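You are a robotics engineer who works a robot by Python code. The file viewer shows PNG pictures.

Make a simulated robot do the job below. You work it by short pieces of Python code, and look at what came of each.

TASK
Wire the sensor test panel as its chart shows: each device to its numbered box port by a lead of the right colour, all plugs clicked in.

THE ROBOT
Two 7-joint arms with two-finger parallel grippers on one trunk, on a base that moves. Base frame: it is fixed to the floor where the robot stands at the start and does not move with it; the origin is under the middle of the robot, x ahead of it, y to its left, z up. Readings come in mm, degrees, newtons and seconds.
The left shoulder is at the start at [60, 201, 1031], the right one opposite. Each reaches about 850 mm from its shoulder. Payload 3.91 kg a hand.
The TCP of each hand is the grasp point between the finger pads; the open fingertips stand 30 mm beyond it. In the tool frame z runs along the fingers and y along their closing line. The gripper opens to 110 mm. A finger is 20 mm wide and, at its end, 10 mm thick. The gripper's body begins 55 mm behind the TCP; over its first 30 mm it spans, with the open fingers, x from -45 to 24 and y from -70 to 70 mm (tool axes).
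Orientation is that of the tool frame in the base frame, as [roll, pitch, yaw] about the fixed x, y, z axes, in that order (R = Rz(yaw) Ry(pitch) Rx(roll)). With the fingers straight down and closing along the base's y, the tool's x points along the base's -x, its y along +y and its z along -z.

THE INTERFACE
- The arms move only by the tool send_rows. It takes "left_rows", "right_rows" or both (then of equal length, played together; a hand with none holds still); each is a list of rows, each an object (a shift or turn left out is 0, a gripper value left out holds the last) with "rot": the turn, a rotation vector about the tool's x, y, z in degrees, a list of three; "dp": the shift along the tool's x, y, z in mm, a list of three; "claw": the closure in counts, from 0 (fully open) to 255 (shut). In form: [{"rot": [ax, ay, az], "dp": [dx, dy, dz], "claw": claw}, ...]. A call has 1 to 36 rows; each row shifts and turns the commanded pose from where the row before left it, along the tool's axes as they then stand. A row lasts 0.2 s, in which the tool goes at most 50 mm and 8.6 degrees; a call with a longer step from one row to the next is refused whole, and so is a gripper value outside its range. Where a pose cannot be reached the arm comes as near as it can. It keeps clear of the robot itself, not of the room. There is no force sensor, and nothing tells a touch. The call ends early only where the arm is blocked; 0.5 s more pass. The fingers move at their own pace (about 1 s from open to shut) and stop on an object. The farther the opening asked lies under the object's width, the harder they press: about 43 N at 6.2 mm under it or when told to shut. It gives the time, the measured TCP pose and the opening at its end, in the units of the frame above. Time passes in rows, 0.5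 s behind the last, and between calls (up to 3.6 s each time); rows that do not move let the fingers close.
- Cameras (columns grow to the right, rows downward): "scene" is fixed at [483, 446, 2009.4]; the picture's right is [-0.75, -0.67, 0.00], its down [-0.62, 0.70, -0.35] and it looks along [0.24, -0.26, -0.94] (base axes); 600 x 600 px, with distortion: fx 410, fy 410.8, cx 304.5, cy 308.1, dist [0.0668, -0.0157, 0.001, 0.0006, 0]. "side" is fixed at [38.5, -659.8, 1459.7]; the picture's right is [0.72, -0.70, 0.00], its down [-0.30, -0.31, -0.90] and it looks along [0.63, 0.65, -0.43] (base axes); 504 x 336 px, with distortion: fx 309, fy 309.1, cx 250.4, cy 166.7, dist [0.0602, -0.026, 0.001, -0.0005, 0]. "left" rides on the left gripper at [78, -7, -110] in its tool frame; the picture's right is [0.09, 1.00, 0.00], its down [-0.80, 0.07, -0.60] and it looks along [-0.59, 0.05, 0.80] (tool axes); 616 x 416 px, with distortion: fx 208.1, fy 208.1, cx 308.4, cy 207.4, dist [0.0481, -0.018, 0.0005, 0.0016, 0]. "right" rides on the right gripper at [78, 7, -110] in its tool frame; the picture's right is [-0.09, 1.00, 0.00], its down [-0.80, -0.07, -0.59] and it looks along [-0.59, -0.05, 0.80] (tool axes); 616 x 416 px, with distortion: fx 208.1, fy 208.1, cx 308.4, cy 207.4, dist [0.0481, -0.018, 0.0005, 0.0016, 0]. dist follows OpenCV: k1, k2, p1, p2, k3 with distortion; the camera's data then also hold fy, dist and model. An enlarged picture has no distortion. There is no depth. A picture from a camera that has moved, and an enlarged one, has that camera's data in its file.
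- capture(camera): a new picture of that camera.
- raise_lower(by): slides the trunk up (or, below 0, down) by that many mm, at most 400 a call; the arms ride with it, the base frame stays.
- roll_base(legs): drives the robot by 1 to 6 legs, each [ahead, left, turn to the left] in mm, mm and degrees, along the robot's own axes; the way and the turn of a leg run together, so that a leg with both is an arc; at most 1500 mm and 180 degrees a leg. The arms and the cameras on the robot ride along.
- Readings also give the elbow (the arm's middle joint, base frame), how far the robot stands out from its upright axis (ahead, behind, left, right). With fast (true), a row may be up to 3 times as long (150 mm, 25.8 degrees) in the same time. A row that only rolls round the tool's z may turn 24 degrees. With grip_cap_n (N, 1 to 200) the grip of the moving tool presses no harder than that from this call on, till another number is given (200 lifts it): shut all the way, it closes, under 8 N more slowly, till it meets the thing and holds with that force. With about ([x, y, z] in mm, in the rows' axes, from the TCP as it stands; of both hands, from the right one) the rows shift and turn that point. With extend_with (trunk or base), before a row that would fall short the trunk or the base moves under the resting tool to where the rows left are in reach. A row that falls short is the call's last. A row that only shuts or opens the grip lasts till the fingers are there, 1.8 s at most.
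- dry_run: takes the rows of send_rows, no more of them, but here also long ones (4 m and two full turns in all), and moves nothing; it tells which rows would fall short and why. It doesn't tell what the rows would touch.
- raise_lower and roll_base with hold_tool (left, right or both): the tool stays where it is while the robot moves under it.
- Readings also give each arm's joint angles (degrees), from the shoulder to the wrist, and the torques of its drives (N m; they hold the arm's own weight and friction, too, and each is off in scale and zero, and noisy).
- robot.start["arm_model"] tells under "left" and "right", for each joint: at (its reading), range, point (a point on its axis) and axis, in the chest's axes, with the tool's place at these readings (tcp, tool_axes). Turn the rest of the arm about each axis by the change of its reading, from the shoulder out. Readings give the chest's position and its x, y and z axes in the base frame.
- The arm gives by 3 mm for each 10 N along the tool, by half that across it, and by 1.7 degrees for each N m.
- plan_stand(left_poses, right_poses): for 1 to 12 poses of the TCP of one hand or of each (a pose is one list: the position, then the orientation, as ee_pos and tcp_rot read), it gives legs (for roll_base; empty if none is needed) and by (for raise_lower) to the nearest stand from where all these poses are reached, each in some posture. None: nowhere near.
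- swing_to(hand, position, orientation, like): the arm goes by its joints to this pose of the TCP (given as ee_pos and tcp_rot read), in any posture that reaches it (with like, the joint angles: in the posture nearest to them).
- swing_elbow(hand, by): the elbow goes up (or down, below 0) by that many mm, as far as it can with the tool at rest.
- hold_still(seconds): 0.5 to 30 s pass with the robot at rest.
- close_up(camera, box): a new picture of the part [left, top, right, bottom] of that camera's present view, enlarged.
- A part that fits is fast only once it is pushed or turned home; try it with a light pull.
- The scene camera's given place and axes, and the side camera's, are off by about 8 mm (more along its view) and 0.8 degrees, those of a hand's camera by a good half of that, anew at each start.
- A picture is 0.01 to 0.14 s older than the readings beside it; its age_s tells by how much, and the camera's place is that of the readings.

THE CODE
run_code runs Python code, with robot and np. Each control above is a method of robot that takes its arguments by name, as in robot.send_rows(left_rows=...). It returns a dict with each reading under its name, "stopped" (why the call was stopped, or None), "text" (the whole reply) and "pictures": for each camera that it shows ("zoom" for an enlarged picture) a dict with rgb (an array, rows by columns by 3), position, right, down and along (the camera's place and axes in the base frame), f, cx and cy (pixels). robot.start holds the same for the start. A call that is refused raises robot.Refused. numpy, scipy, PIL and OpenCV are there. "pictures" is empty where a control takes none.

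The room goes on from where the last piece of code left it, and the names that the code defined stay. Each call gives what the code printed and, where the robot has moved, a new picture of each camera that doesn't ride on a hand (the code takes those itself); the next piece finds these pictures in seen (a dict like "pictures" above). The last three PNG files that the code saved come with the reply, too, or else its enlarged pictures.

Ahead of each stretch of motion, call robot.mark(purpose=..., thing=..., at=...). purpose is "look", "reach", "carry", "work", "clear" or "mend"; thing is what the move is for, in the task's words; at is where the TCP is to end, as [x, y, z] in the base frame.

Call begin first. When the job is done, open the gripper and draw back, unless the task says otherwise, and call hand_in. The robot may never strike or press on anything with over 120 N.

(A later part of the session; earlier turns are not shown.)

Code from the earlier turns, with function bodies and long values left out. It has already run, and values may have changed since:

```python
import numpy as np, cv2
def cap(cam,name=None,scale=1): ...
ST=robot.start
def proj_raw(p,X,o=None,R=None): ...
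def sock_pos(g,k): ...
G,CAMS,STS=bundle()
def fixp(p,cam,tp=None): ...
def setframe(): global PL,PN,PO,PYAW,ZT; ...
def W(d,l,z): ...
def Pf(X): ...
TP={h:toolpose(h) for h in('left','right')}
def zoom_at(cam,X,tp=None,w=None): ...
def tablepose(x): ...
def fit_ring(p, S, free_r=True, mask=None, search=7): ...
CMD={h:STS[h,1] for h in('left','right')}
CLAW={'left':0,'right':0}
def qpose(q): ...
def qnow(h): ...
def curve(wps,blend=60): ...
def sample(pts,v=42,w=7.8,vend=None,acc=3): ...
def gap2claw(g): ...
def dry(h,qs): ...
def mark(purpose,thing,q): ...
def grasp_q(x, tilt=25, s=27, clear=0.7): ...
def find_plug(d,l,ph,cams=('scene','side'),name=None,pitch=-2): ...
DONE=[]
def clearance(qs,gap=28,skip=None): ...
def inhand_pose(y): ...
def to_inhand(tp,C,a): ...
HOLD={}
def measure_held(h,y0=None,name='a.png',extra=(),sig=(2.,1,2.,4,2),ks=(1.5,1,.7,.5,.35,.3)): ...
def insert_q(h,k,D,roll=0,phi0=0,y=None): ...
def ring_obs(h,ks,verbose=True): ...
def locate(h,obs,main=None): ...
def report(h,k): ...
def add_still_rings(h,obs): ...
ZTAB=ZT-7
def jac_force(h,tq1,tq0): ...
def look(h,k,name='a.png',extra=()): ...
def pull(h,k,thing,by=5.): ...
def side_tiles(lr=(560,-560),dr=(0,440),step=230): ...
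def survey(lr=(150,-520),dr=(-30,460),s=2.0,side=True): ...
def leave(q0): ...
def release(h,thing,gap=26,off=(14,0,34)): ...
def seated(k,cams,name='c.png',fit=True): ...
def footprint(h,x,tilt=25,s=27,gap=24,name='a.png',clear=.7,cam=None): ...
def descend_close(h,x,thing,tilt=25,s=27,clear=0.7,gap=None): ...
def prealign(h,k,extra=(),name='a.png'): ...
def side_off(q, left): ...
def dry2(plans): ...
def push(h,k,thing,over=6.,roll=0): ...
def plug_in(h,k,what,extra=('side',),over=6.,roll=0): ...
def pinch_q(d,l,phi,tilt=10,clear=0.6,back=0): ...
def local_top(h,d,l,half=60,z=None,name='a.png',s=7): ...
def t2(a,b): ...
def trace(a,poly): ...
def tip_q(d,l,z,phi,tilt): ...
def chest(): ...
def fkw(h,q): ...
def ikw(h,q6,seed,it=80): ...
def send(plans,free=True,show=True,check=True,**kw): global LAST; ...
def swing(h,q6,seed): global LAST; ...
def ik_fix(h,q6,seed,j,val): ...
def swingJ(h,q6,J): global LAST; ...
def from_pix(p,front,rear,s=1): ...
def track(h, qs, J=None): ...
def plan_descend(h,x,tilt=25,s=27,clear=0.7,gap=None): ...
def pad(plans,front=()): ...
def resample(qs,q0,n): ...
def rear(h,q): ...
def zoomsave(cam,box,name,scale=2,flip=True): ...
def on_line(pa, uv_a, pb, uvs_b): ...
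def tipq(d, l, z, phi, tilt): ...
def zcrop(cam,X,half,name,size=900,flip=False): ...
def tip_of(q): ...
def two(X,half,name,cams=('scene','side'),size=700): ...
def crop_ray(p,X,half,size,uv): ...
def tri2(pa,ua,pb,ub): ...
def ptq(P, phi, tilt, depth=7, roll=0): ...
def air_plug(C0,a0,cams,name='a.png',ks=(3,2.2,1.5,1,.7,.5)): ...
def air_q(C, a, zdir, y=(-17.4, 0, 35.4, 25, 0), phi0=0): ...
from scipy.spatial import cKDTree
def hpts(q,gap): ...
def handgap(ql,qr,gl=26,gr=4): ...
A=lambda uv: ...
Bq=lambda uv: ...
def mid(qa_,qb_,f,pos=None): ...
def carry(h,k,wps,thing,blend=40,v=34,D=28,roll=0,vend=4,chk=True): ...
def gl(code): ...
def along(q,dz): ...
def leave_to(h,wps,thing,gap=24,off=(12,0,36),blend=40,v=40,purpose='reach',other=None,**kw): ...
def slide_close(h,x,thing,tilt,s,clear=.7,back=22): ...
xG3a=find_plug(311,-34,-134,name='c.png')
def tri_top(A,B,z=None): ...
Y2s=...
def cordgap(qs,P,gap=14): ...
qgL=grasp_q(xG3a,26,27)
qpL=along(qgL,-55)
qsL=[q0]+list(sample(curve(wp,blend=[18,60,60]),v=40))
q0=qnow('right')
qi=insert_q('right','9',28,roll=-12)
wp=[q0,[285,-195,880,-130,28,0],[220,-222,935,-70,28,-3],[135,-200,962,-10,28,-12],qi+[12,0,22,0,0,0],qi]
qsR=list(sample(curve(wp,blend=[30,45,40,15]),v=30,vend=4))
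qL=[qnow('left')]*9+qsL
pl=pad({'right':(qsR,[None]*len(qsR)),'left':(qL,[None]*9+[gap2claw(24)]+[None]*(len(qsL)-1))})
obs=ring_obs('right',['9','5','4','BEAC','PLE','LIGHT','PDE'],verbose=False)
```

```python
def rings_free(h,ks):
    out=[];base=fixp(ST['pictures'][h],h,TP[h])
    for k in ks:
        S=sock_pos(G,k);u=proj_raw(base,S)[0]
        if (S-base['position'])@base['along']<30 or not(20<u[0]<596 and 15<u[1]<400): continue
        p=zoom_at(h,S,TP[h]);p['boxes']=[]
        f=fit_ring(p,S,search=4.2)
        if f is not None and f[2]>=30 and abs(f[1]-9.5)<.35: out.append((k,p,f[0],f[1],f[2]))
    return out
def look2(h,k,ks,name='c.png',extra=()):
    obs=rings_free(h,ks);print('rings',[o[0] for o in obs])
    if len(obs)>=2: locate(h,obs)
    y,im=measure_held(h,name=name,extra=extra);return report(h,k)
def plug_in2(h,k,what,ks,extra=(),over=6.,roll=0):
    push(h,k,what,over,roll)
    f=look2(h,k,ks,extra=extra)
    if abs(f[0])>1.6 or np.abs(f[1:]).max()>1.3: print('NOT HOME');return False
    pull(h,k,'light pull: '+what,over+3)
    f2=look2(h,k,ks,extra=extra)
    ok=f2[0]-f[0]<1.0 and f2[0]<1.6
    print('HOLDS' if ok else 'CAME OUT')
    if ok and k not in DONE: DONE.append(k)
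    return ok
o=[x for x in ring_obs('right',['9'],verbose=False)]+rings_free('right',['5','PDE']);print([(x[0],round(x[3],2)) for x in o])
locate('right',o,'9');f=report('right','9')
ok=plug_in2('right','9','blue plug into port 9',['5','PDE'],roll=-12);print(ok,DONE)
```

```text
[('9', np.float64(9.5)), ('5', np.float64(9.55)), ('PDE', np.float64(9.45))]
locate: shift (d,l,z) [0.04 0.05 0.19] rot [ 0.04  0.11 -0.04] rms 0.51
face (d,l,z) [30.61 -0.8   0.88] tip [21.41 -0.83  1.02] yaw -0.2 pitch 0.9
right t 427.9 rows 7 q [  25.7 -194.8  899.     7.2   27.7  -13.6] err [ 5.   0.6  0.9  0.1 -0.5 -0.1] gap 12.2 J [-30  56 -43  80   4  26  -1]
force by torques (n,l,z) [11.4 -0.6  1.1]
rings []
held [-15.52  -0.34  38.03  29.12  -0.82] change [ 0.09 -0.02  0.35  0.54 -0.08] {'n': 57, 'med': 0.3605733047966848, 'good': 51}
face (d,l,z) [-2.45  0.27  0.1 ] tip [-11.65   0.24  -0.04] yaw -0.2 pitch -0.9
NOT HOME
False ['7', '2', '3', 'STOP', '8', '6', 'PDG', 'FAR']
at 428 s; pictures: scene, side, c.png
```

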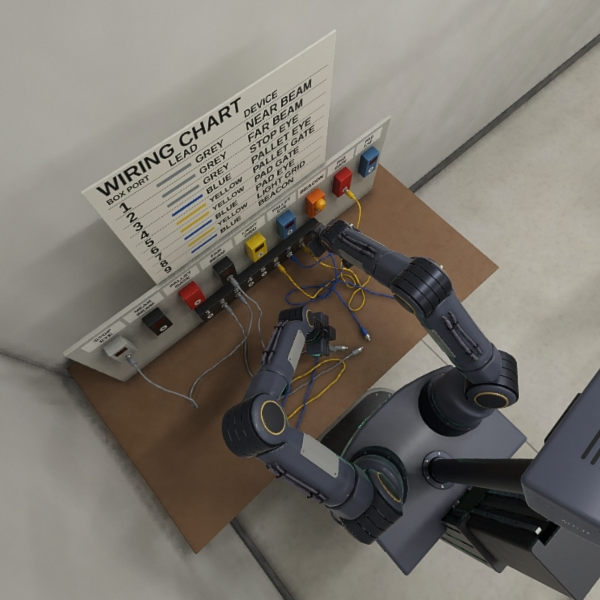

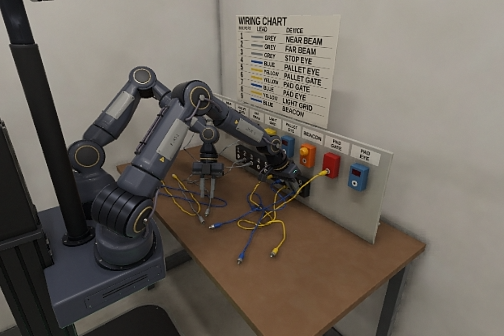

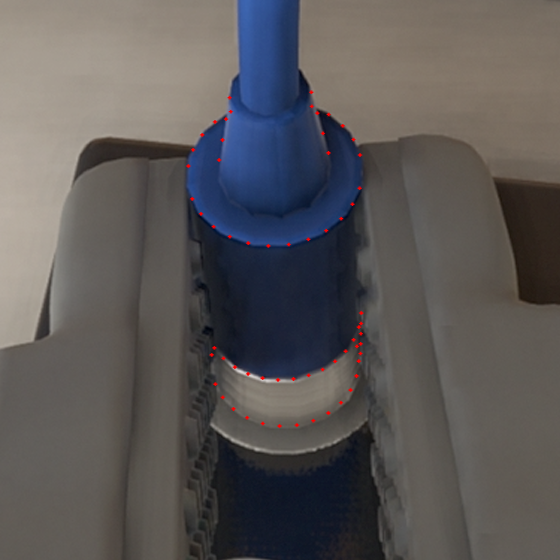

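```python
pull('right','9','light pull: blue plug in port 9',9)
f=look2('right','9',['5','PDE'])
xG3a=find_plug(*xG3a[[0,1,3]],cams=('left',),name='a.png')
footprint('left',xG3a,26,27,name='b.png')
```

```text
right t 428.6 rows 2 q [  34.7 -194.8  899.     7.2   27.7  -13.6] err [-3.1  0.4 -0.3  0.4  0.5 -0.3] gap 12.2 J [-31  56 -44  82   4  24  -1]
force change by torques (n,l,z) [-17.5   1.4   3.8]
rings []
held [-15.47  -0.31  38.08  29.29  -0.76] change [0.05 0.03 0.06 0.17 0.06] {'n': 55, 'med': 0.320279216842035, 'good': 46}
face (d,l,z) [ 0.55  0.22 -0.36] tip [-8.65  0.22 -0.41] yaw 0.0 pitch -0.3
plug [ 307.8  -31.6  805.5 -131.1   -0.7] {'n': 88, 'med': 0.3798088836790352, 'good': 74}
at 429 s; pictures: scene, side, c.png, a.png, b.png
```

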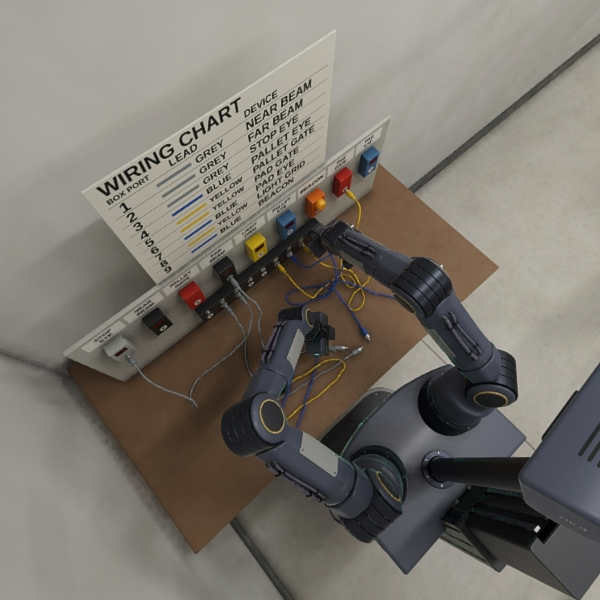

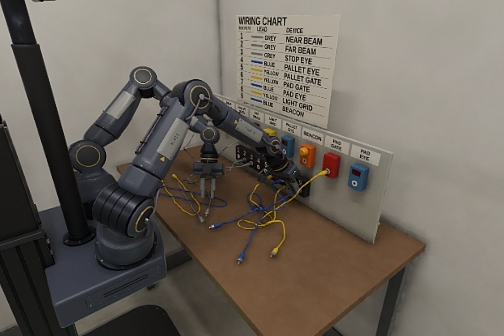

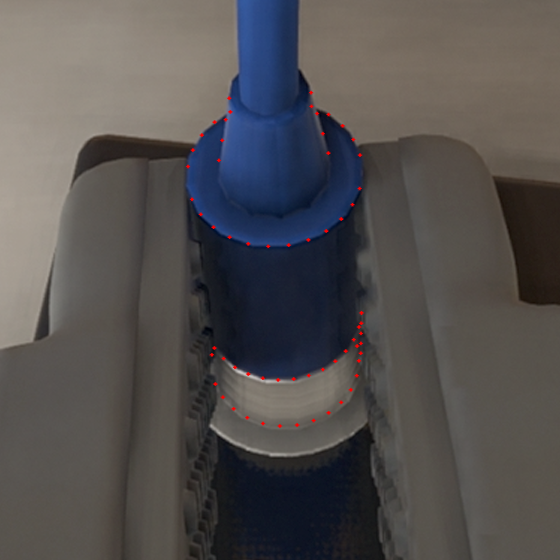

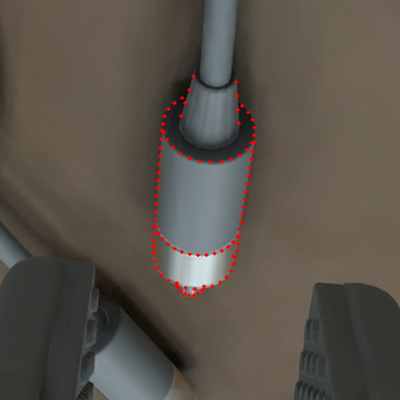

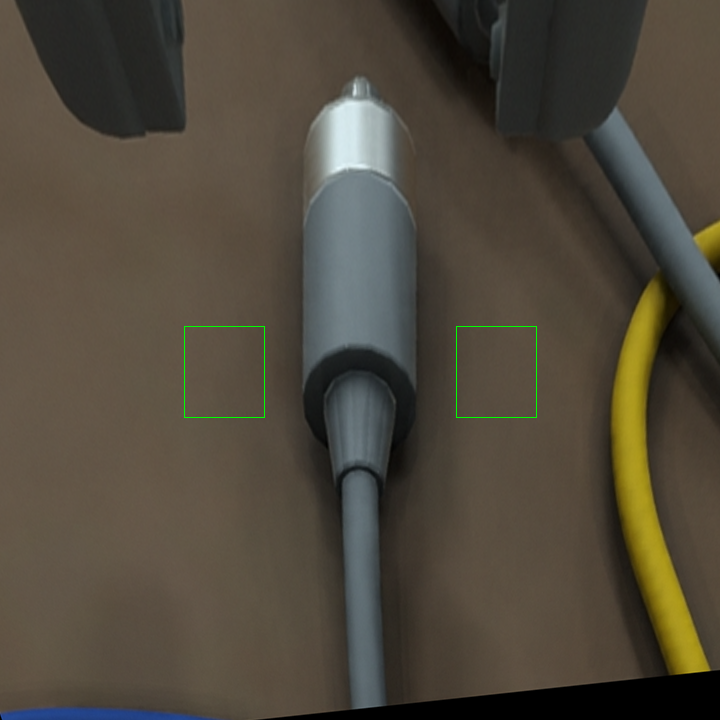

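```python
DONE.append('9')
slide_close('left',xG3a,'grey lead plug for NEAR BEAM',26,27)
y,im=measure_held('left',extra=('side',),ks=(2.5,1.5,1,.7,.5,.35,.3),name='c.png')
survey((420,-200),(100,460),2.3)
```

```text
{'fing-panel': (239.0, 0), 'fing-table': (0.3, 4), 'dome': (257.1, 0), 'plugs': (110.1, 0), 'body-panel': (162.7, 0), 'body-table': (70.2, 4)}
left t 430.6 rows 6 q [ 297.1  -19.4  830.5 -131.1   26.     0. ] err [ 1.  -1.9  0.9  0.1 -0.1 -0.2] gap 12.9 J [ -4  55  24 101 -20  45 -91]
held [-14.23  -0.14  34.07  27.1   -0.34] change [ 2.74 -0.14 -2.34  0.35 -0.34] {'n': 135, 'med': 0.5451771698372556, 'good': 103}
at 434 s; pictures: scene, side, c.png, a.png, b.png
```

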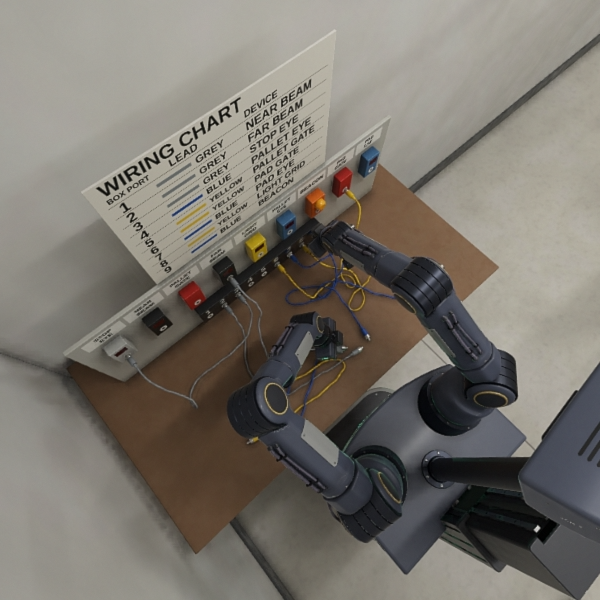

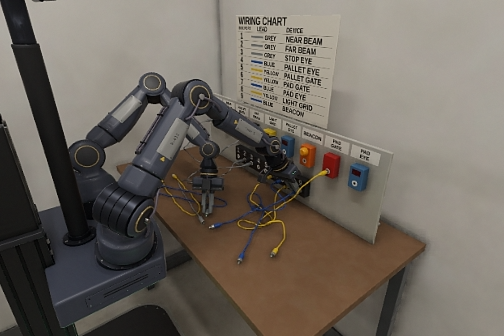

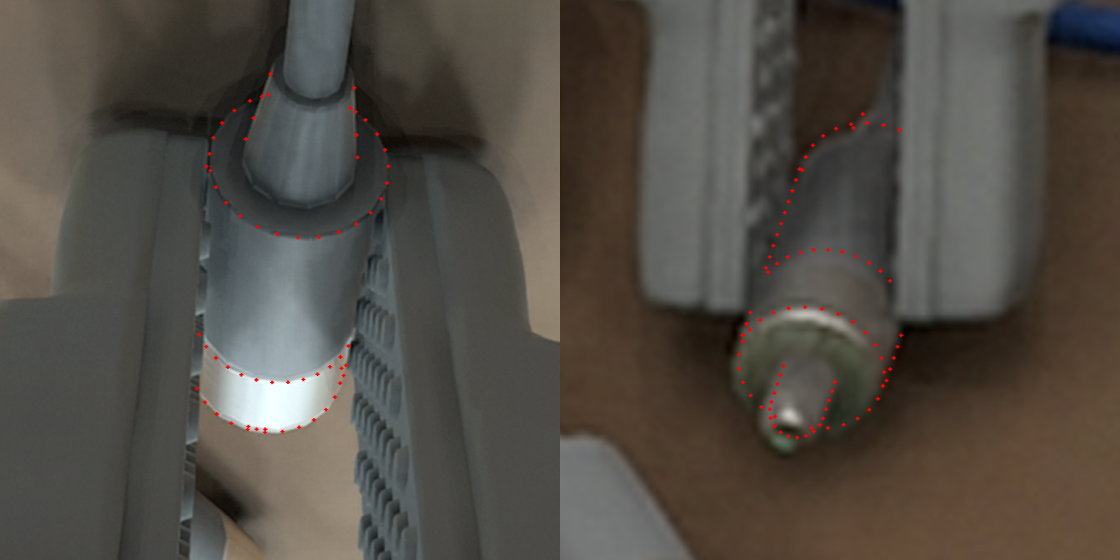

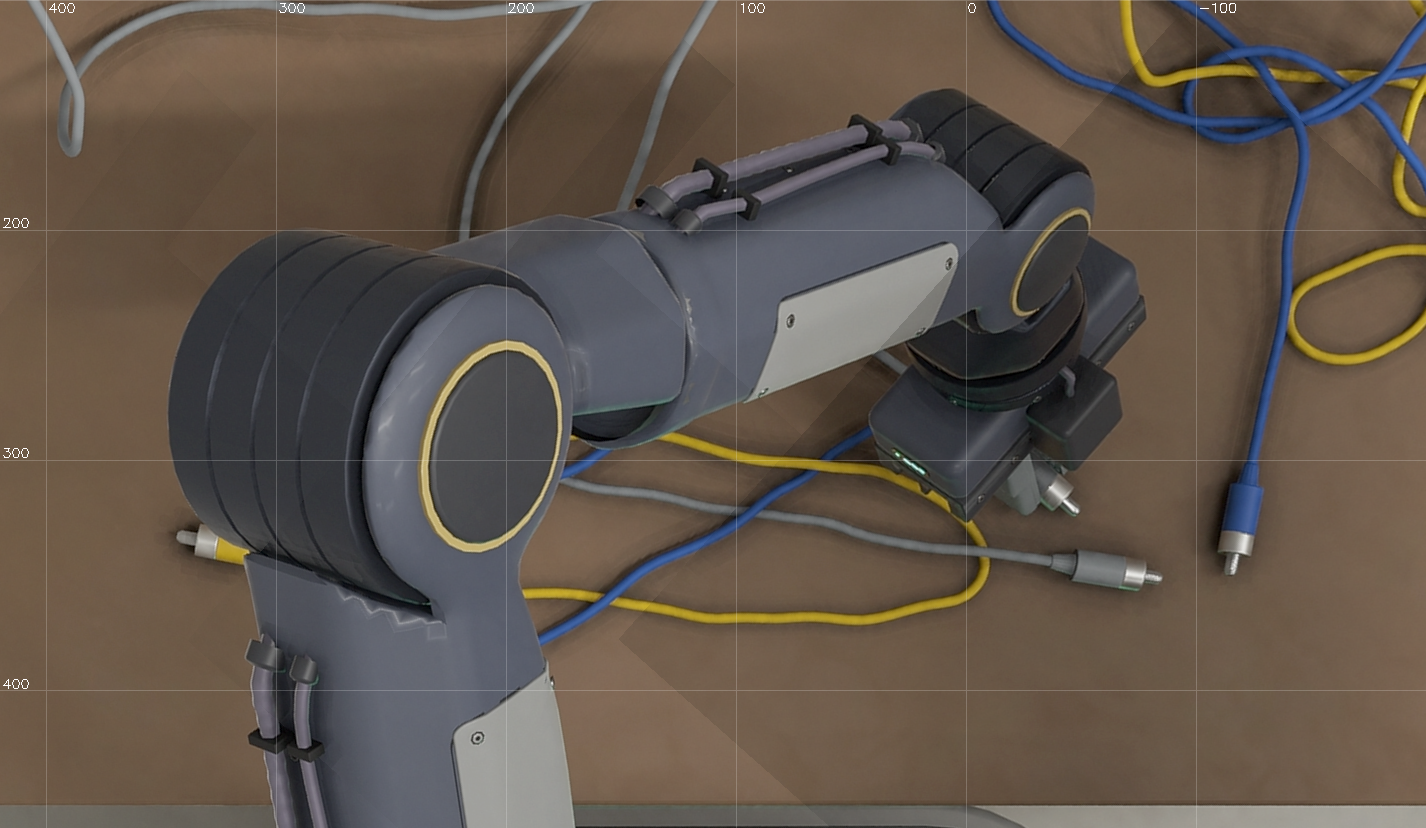

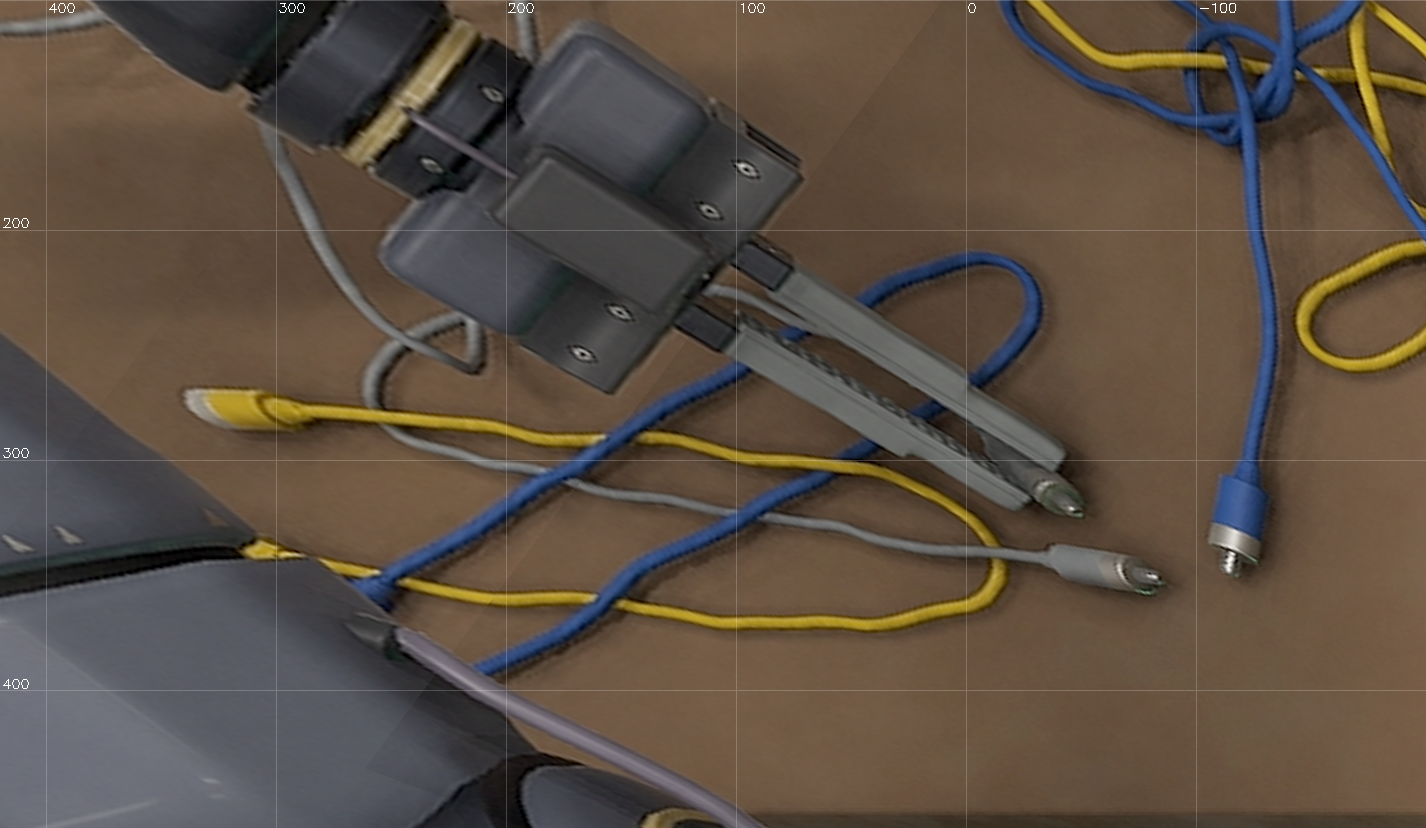

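```python
HOLD['left']=np.array([-16.97,0,36.41,26.75,0]);y,im=measure_held('left',ks=(2.5,1.5,1,.7,.5,.35,.3),name=None)
xB1a=find_plug(329,-117,171,name='c.png')
for tl in (30,35,40,45):
  for s in (27,30):
    y=to_inhand(qpose(grasp_q(xB1a,tl,s)),*tablepose(xB1a))
    print(tl,s,np.round(y,1),[(rl,clearance([insert_q('right','BEAC',0,y=y,roll=rl)],14)['dome'][0],clearance([insert_q('right','BEAC',0,y=y,roll=rl)],24)['dome'][0]) for rl in (0,-25)])
two(W(320,80,ZT),60,'a.png',('scene','side'))
two(sock_pos(G,'BEAC')+[0,0,15],45,'b.png',('scene','side'))
```

```text
held [-14.17  -0.07  34.04  27.26  -0.13] change [ 2.8  -0.07 -2.37  0.51 -0.13] {'n': 60, 'med': 0.4373755101594872, 'good': 47}
plug [ 326.2 -119.   806.2  169.    -0.8] {'n': 220, 'med': 0.3106612965314296, 'good': 187}
30 27 [-16.8  -0.   37.6  30.8   0. ] [(0, 0.0, 0.0), (-25, 0.0, 0.0)]
30 30 [-19.4  -0.   39.1  30.8   0. ] [(0, 1.9, 1.9), (-25, 0.6, 0.3)]
35 27 [-16.    0.   39.9  35.8   0. ] [(0, 1.7, 1.7), (-25, 0.0, 0.0)]
35 30 [-18.4  -0.   41.7  35.8   0. ] [(0, 3.7, 4.7), (-25, 0.0, 0.0)]
40 27 [-15.   -0.   42.1  40.8   0. ] [(0, 3.0, 4.6), (-25, 0.0, 0.0)]
40 30 [-17.3  -0.   44.1  40.8   0. ] [(0, 3.2, 5.6), (-25, 0.9, 0.9)]
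45 27 [-13.8  -0.   44.3  45.8   0. ] [(0, 2.6, 5.1), (-25, 0.0, 0.0)]
45 30 [-15.9  -0.   46.4  45.8   0. ] [(0, 3.9, 5.9), (-25, 2.9, 2.9)]
at 434 s; pictures: c.png, a.png, b.png
```

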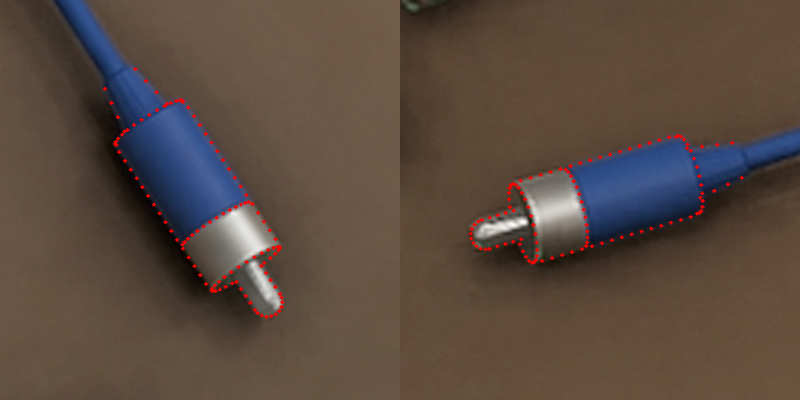

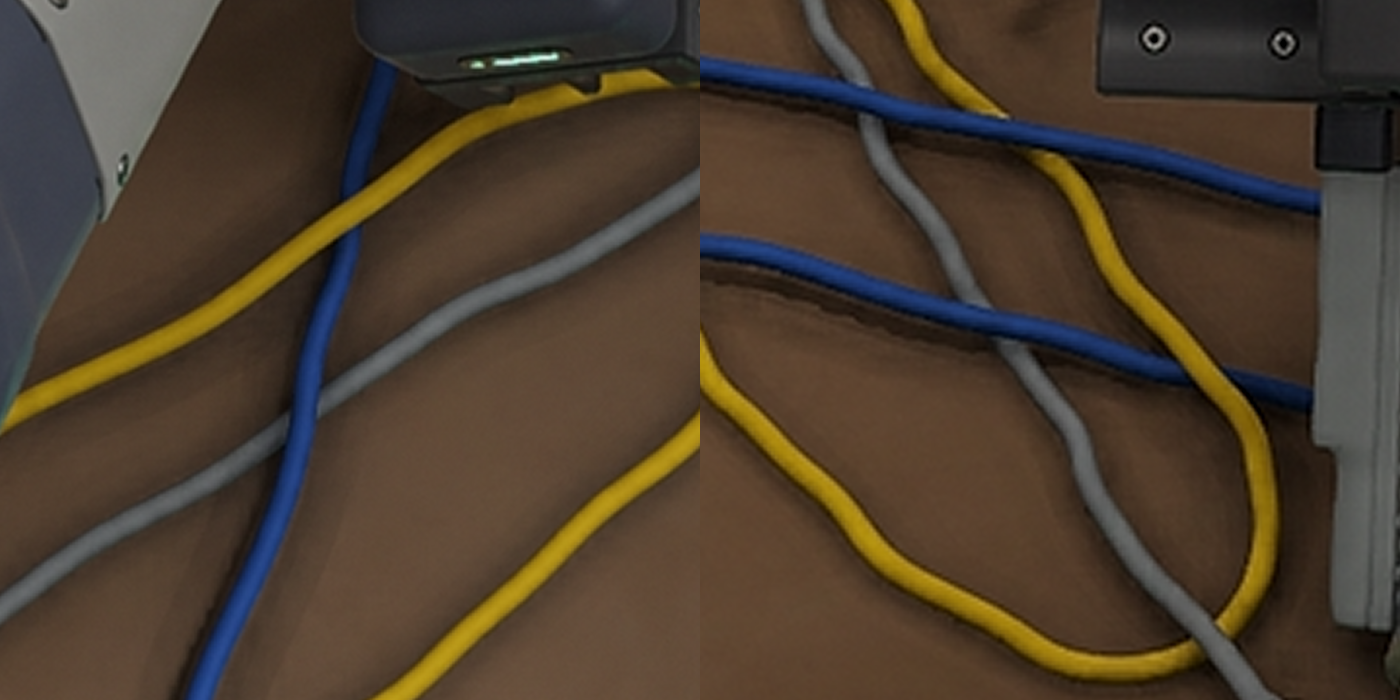

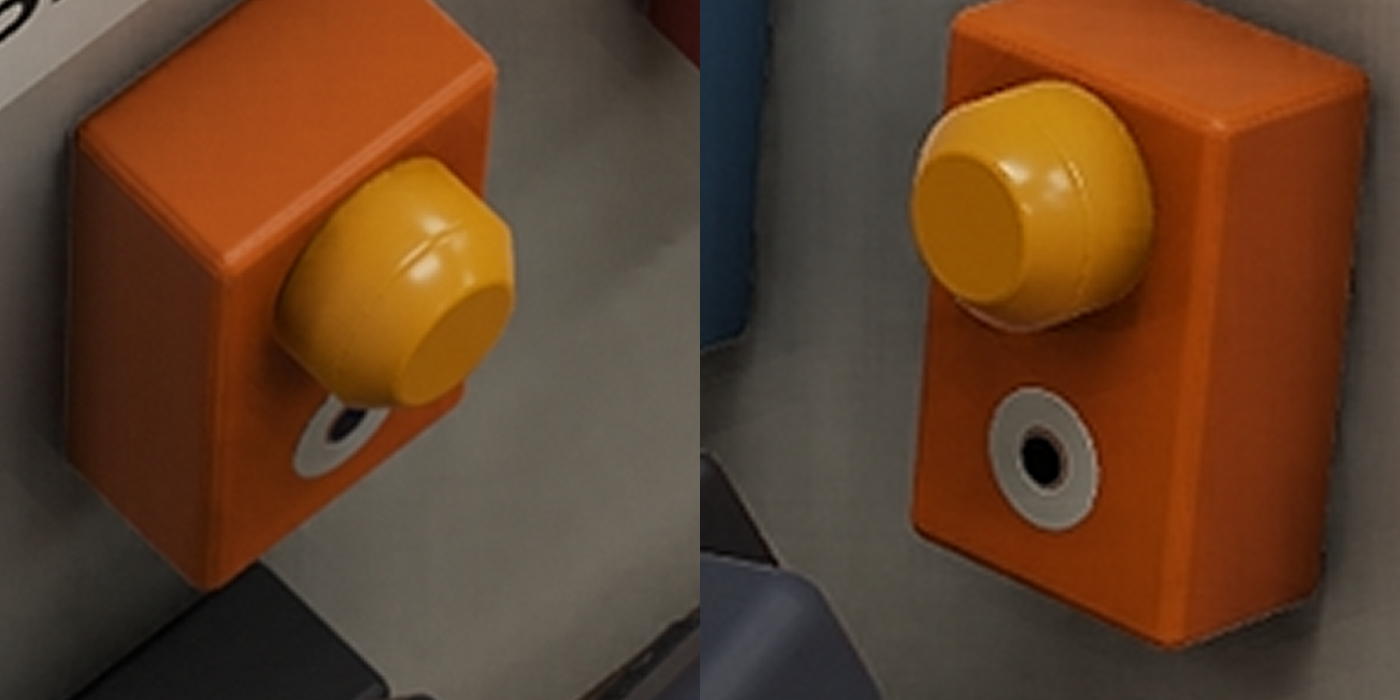

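```python
for h in ('left','right'): CMD[h]=TP[h]
q0=qnow('left');qiL=insert_q('left','NEAR',28)
wp=[q0,[312,10,905,-122,26,0],[345,140,1095,-75,26,0],[295,275,1110,-35,26,0],[150,315,1060,-5,26,0],qiL+[22,0,4,0,0,0],qiL]
qsL=list(sample(curve(wp,blend=[40,70,60,50,15]),v=40,vend=4));print(len(qsL),clearance(qsL[3:],14))
print([round(np.linalg.norm(Pf(qpose(q)[0]+qpose(q)[1]@(inhand_pose(HOLD['left'])[0]-45*inhand_pose(HOLD['left'])[1]))-[277,258,802])) for q in qsL])
print(np.round(track('left',qsL))[::3])
q0=qnow('right');xx=xB1a.copy();xx[3]-=360;qgR=grasp_q(xx,38,30);qpR=along(qgR,-55);print(qgR,qpR)
wp=[q0,q0+[12,0,36,0,0,0],[115,-195,1010,-20,30,-5],[235,-165,985,-130,34,0],qpR]
qsR=[q0]+list(sample(curve(wp,blend=[18,50,50]),v=40));print(len(qsR),clearance(qsR[3:],24));print(cordgap(qsR,Y2s,24))
print(np.round(track('right',qsR+[qgR]))[::3])
pl=pad({'left':(qsL,[None]*len(qsL)),'right':(qsR,[gap2claw(24)]+[None]*(len(qsR)-1))})
print([round(handgap(a,b,14,24)) for a,b in zip(pl['left'][0],pl['right'][0])])
print(dry2({'left':qsL,'right':qsR+[qgR]}))
```

```text
23 {'fing-panel': (33.6, 19), 'fing-table': (102.3, 0), 'dome': (304.7, 0), 'plugs': (75.7, 19), 'body-panel': (44.1, 19), 'body-table': (172.1, 0)}
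[261, 254, 247, 241, 239, 244, 254, 268, 278, 283, 285, 285, 283, 282, 278, 272, 265, 263, 264, 269, 276, 284, 289]
[[ -3.  53.  25. 102. -19.  45. -90.]
 [  2.  33.  28. 111. -10.  47. -82.]
 [  9.  10.  29. 117.   2.  54. -74.]
 [ 14.  -7.  24. 114.   6.  62. -64.]
 [ 20. -10.  19. 111.   4.  62. -54.]
 [ 25.  -3.  20. 105.  -6.  54. -32.]
 [ 20.  16.  19.  92. -26.  48.   1.]
 [ 14.  30.  15.  79. -33.  47.  10.]]
[ 301.1  -123.9   829.   -191.05   38.      0.  ] [ 267.87 -130.38  872.34 -191.05   38.      0.  ]
29 {'fing-panel': (43.9, 0), 'fing-table': (43.7, 25), 'dome': (38.2, 0), 'plugs': (49.6, 0), 'body-panel': (54.7, 0), 'body-table': (86.8, 25)}
[ 29.  32.  47.  55.  52.  59.  67.  73.  78.  82.  85.  85.  87.  89.  93.  97. 102. 107. 111. 114. 115. 106.  97.  90.  86.  66.  44.  30.  24.]
[[-31.  56. -44.  82.   4.  24.  -1.]
 [-41.  48. -52.  88.   4.  30.   7.]
 [-56.  49. -67.  93.   7.  38.  29.]
 [-62.  58. -76.  93.  11.  49.  50.]
 [-63.  66. -81.  89.  15.  62.  69.]
 [-62.  72. -85.  86.  19.  76.  86.]
 [-59.  76. -87.  83.  24.  88. 103.]
 [-54.  80. -87.  81.  31.  98. 120.]
 [-49.  83. -86.  82.  41. 104. 138.]
 [-45.  86. -84.  85.  52. 106. 152.]]
[120, 129, 141, 145, 153, 163, 176, 185, 192, 205, 219, 229, 240, 248, 248, 245, 242, 246, 254, 261, 267, 275, 285, 297, 309, 323, 337, 341, 343]
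every row is in reach
at 434 s; pictures: scene, side
```

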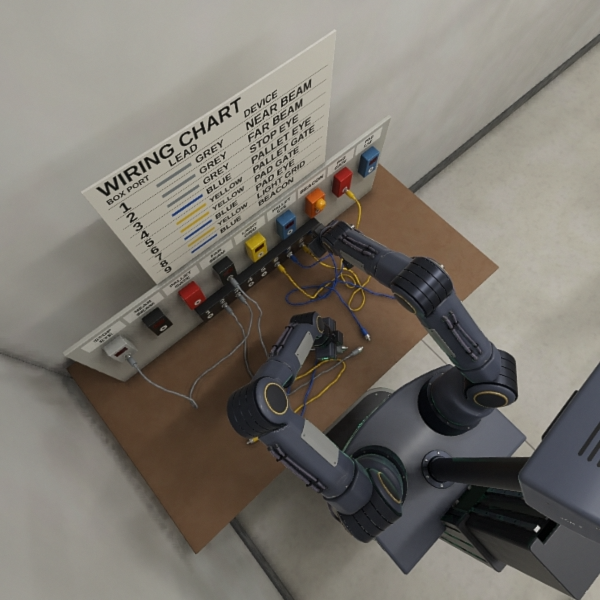

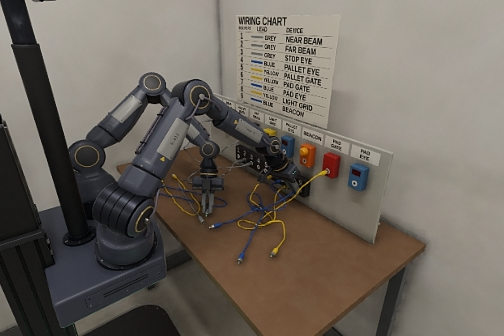

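```python
def tail(h,q,back=45):
    t,R=qpose(q);c,a=inhand_pose(HOLD[h]);return Pf(t+R@(c-back*a))
q0=qnow('left')
wp=[q0,[330,-32,890,-128,26,0],[385,-30,975,-120,26,0],[350,140,965,-105,26,0],[270,300,1010,-60,26,0],[140,322,1045,-10,26,0],qiL+[22,0,4,0,0,0],qiL]
qsL=list(sample(curve(wp,blend=[30,35,70,70,50,15]),v=40,vend=4));print(len(qsL),clearance(qsL[3:],14))
Js=track('left',qsL)
for q,J in zip(qsL,Js): print(np.round(q),round(np.linalg.norm(tail('left',q)-[277,258,802])),np.round(J))
pl=pad({'left':(qsL,[None]*len(qsL)),'right':([qnow('right')]*3+qsR,[None]*3+[gap2claw(24)]+[None]*(len(qsR)-1))})
print([round(handgap(a,b,14,24)) for a,b in zip(pl['left'][0],pl['right'][0])])
print(dry2({k:v[0] for k,v in pl.items()}))
```

```text
25 {'fing-panel': (33.6, 21), 'fing-table': (101.7, 0), 'dome': (299.5, 0), 'plugs': (75.7, 21), 'body-panel': (44.1, 21), 'body-table': (171.5, 0)}
[ 304.  -23.  842. -130.   26.   -0.] 269 [ -4.  54.  25. 102. -19.  45. -90.]
[ 316.  -27.  865. -129.   26.   -0.] 276 [ -6.  50.  26. 104. -18.  45. -87.]
[ 336.  -31.  899. -127.   26.   -0.] 289 [ -7.  44.  28. 108. -15.  46. -83.]
[ 357.  -31.  932. -124.   26.    0.] 303 [ -8.  38.  30. 112. -12.  46. -79.]
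[ 377.  -25.  964. -120.   26.    0.] 315 [ -8.  31.  32. 115.  -8.  48. -75.]
[ 376.   12.  973. -116.   26.    0.] 289 [ -2.  24.  32. 119.  -5.  48. -78.]
[ 369.   50.  970. -113.   26.    0.] 255 [  5.  20.  32. 121.  -3.  49. -83.]
[ 360.   88.  968. -109.   26.    0.] 224 [ 11.  17.  30. 122.  -2.  50. -88.]
[ 350.  126.  969. -104.   26.    0.] 197 [ 17.  13.  28. 122.   0.  52. -92.]
[337. 163. 974. -97.  26.   0.] 177 [ 21.  10.  25. 121.   2.  53. -95.]
[323. 194. 980. -90.  26.   0.] 168 [ 25.   8.  23. 119.   3.  54. -94.]
[309. 221. 988. -82.  26.   0.] 167 [ 27.   7.  20. 116.   5.  54. -92.]
[296. 248. 996. -74.  26.   0.] 172 [ 29.   6.  18. 114.   5.  55. -89.]
[ 280.  270. 1003.  -67.   26.    0.] 180 [ 30.   6.  17. 111.   5.  54. -85.]
[ 264.  286. 1009.  -59.   26.    0.] 189 [ 30.   7.  16. 108.   5.  53. -78.]
[ 246.  297. 1015.  -51.   26.    0.] 198 [ 29.   8.  15. 106.   3.  52. -70.]
[ 228.  305. 1021.  -44.   26.    0.] 208 [ 27.   9.  14. 104.   1.  50. -61.]
[ 208.  310. 1027.  -36.   26.    0.] 218 [ 25.  10.  13. 101.  -2.  48. -51.]
[ 188.  314. 1032.  -29.   26.    0.] 229 [ 22.  12.  12.  99.  -7.  46. -39.]
[ 167.  317. 1037.  -21.   26.    0.] 240 [ 18.  14.  10.  96. -11.  46. -28.]
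[ 144.  319. 1040.  -13.   26.    0.] 252 [ 14.  17.   8.  92. -16.  45. -16.]
[ 113.  319. 1037.   -6.   27.    0.] 265 [  9.  21.   5.  87. -21.  45.  -4.]
[  85.  316. 1029.   -1.   27.    0.] 274 [  7.  26.   3.  83. -24.  44.   3.]
[  66.  315. 1025.    0.   27.    0.] 284 [  6.  29.   2.  79. -24.  45.   4.]
[  56.  315. 1023.    0.   27.    0.] 289 [  6.  31.   2.  76. -24.  46.   4.]
[115, 115, 122, 133, 146, 167, 181, 197, 219, 241, 256, 270, 286, 292, 296, 294, 284, 274, 268, 265, 261, 260, 263, 269, 275, 285, 297, 309, 323, 337, 341, 343]
every row is in reach
at 434 s; pictures: scene, side
```

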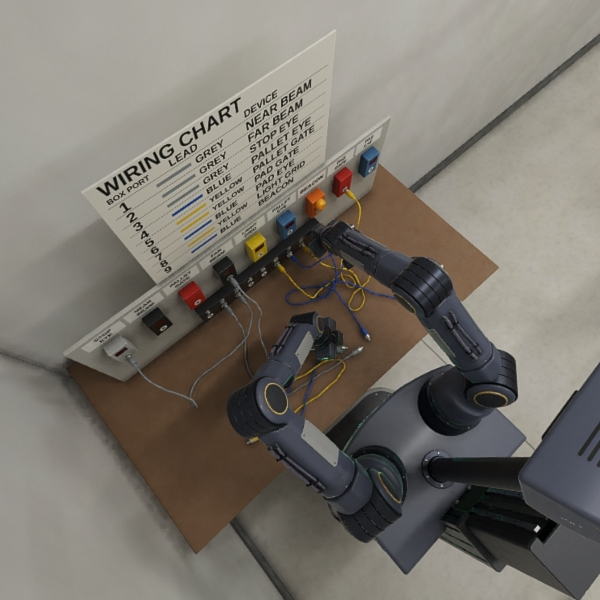

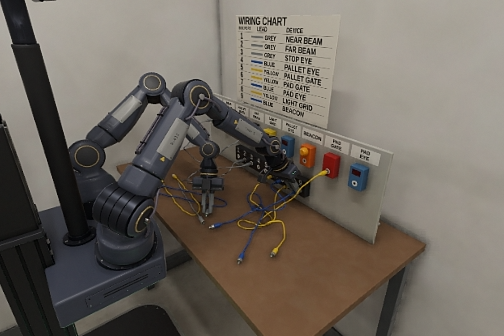

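```python
wp=[q0,[330,-32,890,-128,26,0],[380,-28,965,-120,26,0],[300,130,975,-100,26,0],[215,275,1005,-55,26,0],[125,320,1040,-10,26,0],qiL+[20,0,4,0,0,0],qiL]
qsL=list(sample(curve(wp,blend=[30,35,70,60,45,15]),v=40,vend=4));print(len(qsL),clearance(qsL[3:],14))
Js=track('left',qsL);print(np.round(Js[:,1]));print([round(np.linalg.norm(tail('left',q)-[277,258,802])) for q in qsL])
assert Js[:,1].min()>13
pl=pad({'left':(qsL,[None]*len(qsL)),'right':([qnow('right')]*3+qsR,[None]*3+[gap2claw(24)]+[None]*(len(qsR)-1))})
assert min(handgap(a,b,14,24) for a,b in zip(pl['left'][0],pl['right'][0]))>60
mark('carry','grey lead plug to NEAR BEAM',qiL)
send(pl,free=True);CLAW['right']=gap2claw(24)
o=prealign('left','NEAR',extra=(),name='c.png')
survey((450,-400),(-30,460),1.7)
```

```text
24 {'fing-panel': (33.6, 20), 'fing-table': (100.9, 0), 'dome': (300.7, 0), 'plugs': (75.7, 20), 'body-panel': (44.1, 20), 'body-table': (170.7, 0)}
[54. 50. 44. 38. 30. 26. 23. 20. 18. 16. 15. 14. 14. 14. 14. 14. 15. 16. 17. 19. 22. 26. 29. 31.]
[269, 276, 289, 302, 305, 274, 243, 216, 193, 177, 171, 170, 174, 181, 192, 203, 215, 227, 239, 252, 265, 275, 284, 289]
left t 441.9 rows 32 q [  56.2  315.  1022.8    0.1   27.3    0. ] err [ 1.   1.3 -0.  -0.   0.1 -0.3] gap 12.9 J [  3  30  -3  76 -20  45   1]
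right t 441.9 rows 32 q [ 267.9 -130.4  872.3 -191.    38.     0. ] err [ 0.5  0.2  1.3 -0.1  0.1  0.4] gap 24.2 J [-45  86 -85  86  53 106 154]
rings [('NEAR', np.float64(9.46), 30), ('PLG', np.float64(9.45), 48)]
locate: shift (d,l,z) [0.86 1.43 0.28] rot [-0.04  0.01  0.01] rms 0.11
held [-14.96  -0.13  34.97  26.19  -0.56] change [-0.79 -0.06  0.93 -1.06 -0.43] {'n': 61, 'med': 0.4095143918661648, 'good': 45}
face (d,l,z) [28.3   2.01 -0.16] tip [19.11  1.93  0.02] yaw -0.5 pitch 1.1
at 449 s; pictures: scene, side, c.png, a.png, b.png
```

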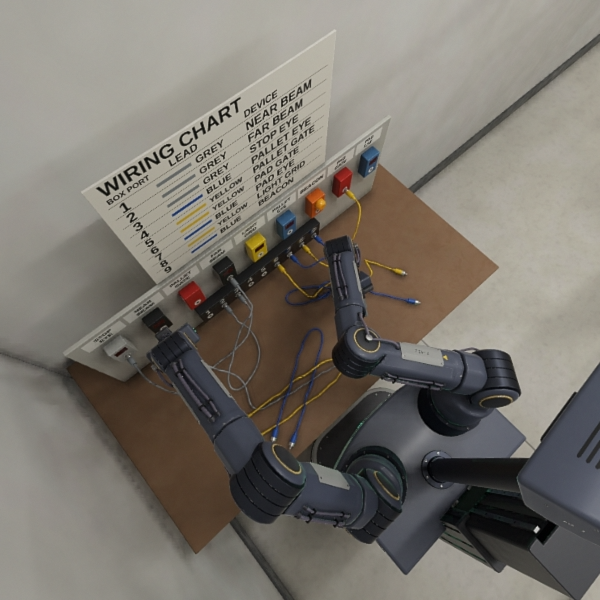

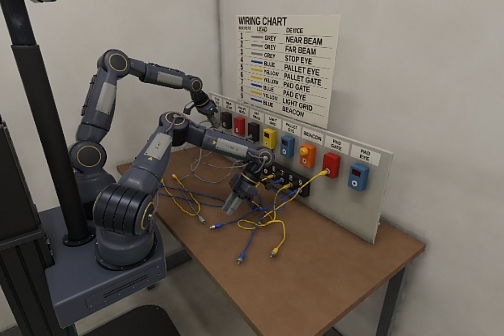

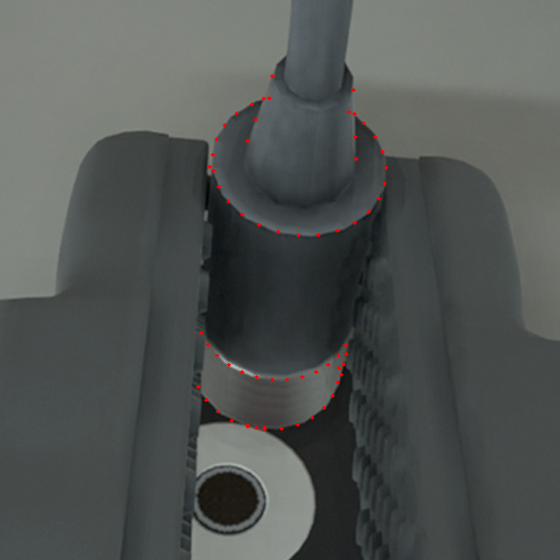

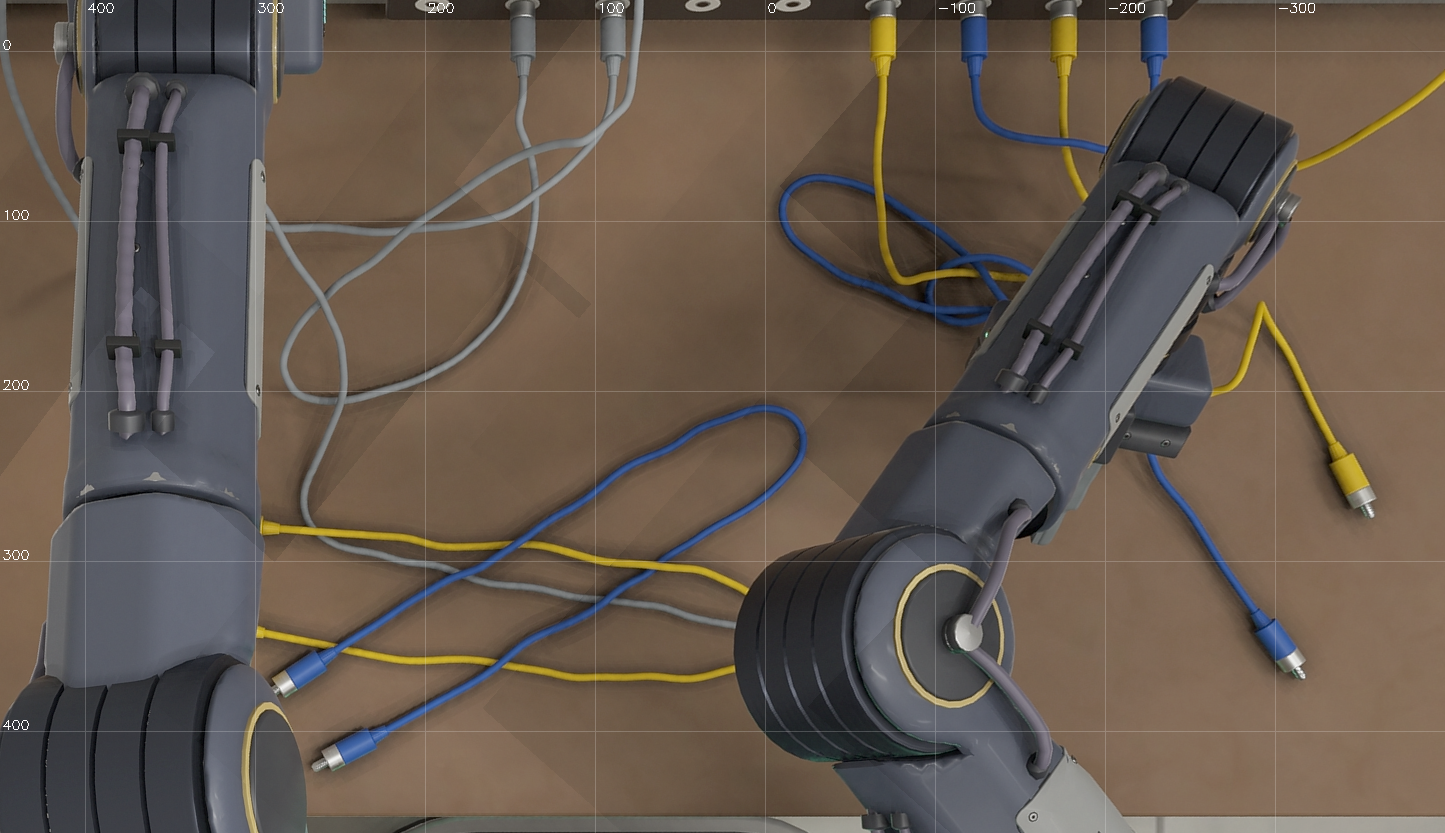

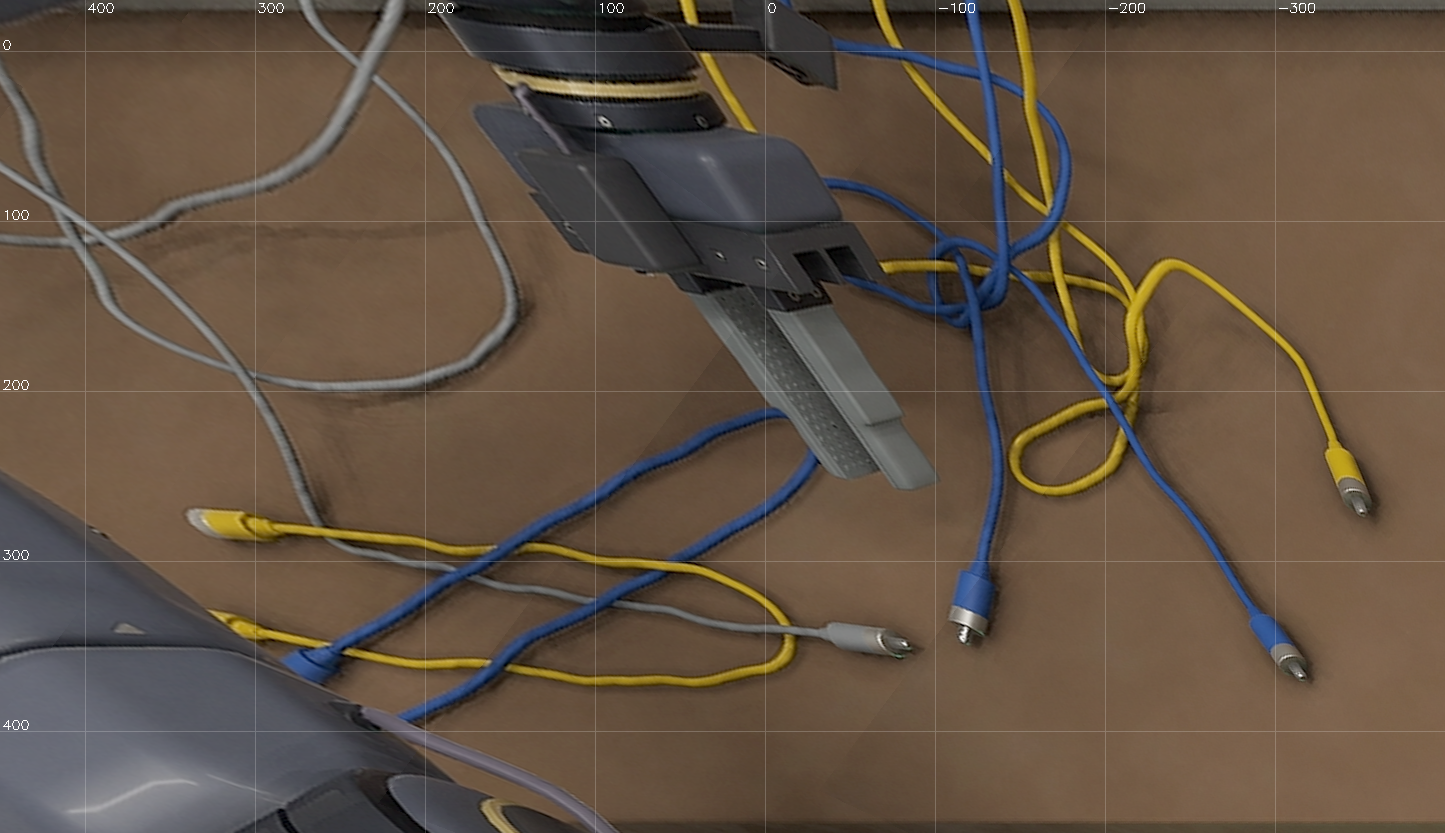

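```python
o=ring_obs('left',['NEAR','PLG'],verbose=False)+rings_free('left',['1','LIGHT','4']);print([(x[0],round(x[3],2)) for x in o])
locate('left',o,'NEAR');y,im=measure_held('left',name='a.png',extra=('side',));f=report('left','NEAR')
ok=plug_in2('left','NEAR','grey plug into NEAR BEAM',['PLG','1','LIGHT','4'],extra=());print(ok,DONE)
```

```text
[('NEAR', np.float64(9.5)), ('PLG', np.float64(9.49)), ('1', np.float64(9.59)), ('4', np.float64(9.53))]
locate: shift (d,l,z) [-0.06  0.09 -0.16] rot [-0.05 -0.09 -0.05] rms 0.6
held [-15.49  -0.02  35.73  25.93  -0.38] change [-0.53  0.11  0.76 -0.27  0.18] {'n': 117, 'med': 0.3264292562841644, 'good': 94}
face (d,l,z) [27.39  2.17 -0.71] tip [18.19  2.11 -0.47] yaw -0.4 pitch 1.5
left t 450.6 rows 7 q [  23.6  314.8 1024.4    0.4   25.9   -0. ] err [ 5.  -0.2  0.8  0.2 -1.  -0.2] gap 12.9 J [  2  37  -3  65 -19  52   0]
force by torques (n,l,z) [13.  -0.3  0.2]
rings ['PLG', '1', '4']
locate: shift (d,l,z) [1.62 0.04 0.04] rot [0.09 0.36 0.02] rms 0.45
held [-15.07   0.1   35.62  26.54  -0.05] change [ 0.42  0.12 -0.11  0.61  0.33] {'n': 58, 'med': 0.42791136534346075, 'good': 43}
face (d,l,z) [ 0.    0.07 -0.05] tip [-9.19  0.14 -0.32] yaw 0.5 pitch -1.7
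left t 453.9 rows 2 q [  32.6  314.8 1024.4    0.4   25.9   -0. ] err [-3.4 -0.4  0.2  0.2  0.2 -0. ] gap 12.9 J [  2  36  -3  68 -19  50   1]
force change by torques (n,l,z) [-17.9  -1.3   1.1]
rings ['PLG', '1', '4']
locate: shift (d,l,z) [-0.91 -0.03 -0.4 ] rot [ 0.03 -0.18  0.08] rms 0.84
held [-15.07   0.07  35.39  26.31  -0.05] change [ 0.   -0.02 -0.23 -0.22 -0.01] {'n': 58, 'med': 0.4513033534048754, 'good': 41}
face (d,l,z) [ 0.13 -0.05  0.02] tip [-9.07  0.04  0.01] yaw 0.6 pitch -0.1
HOLDS
True ['7', '2', '3', 'STOP', '8', '6', 'PDG', 'FAR', '9', 'NEAR']
at 456 s; pictures: scene, side, a.png, c.png
```

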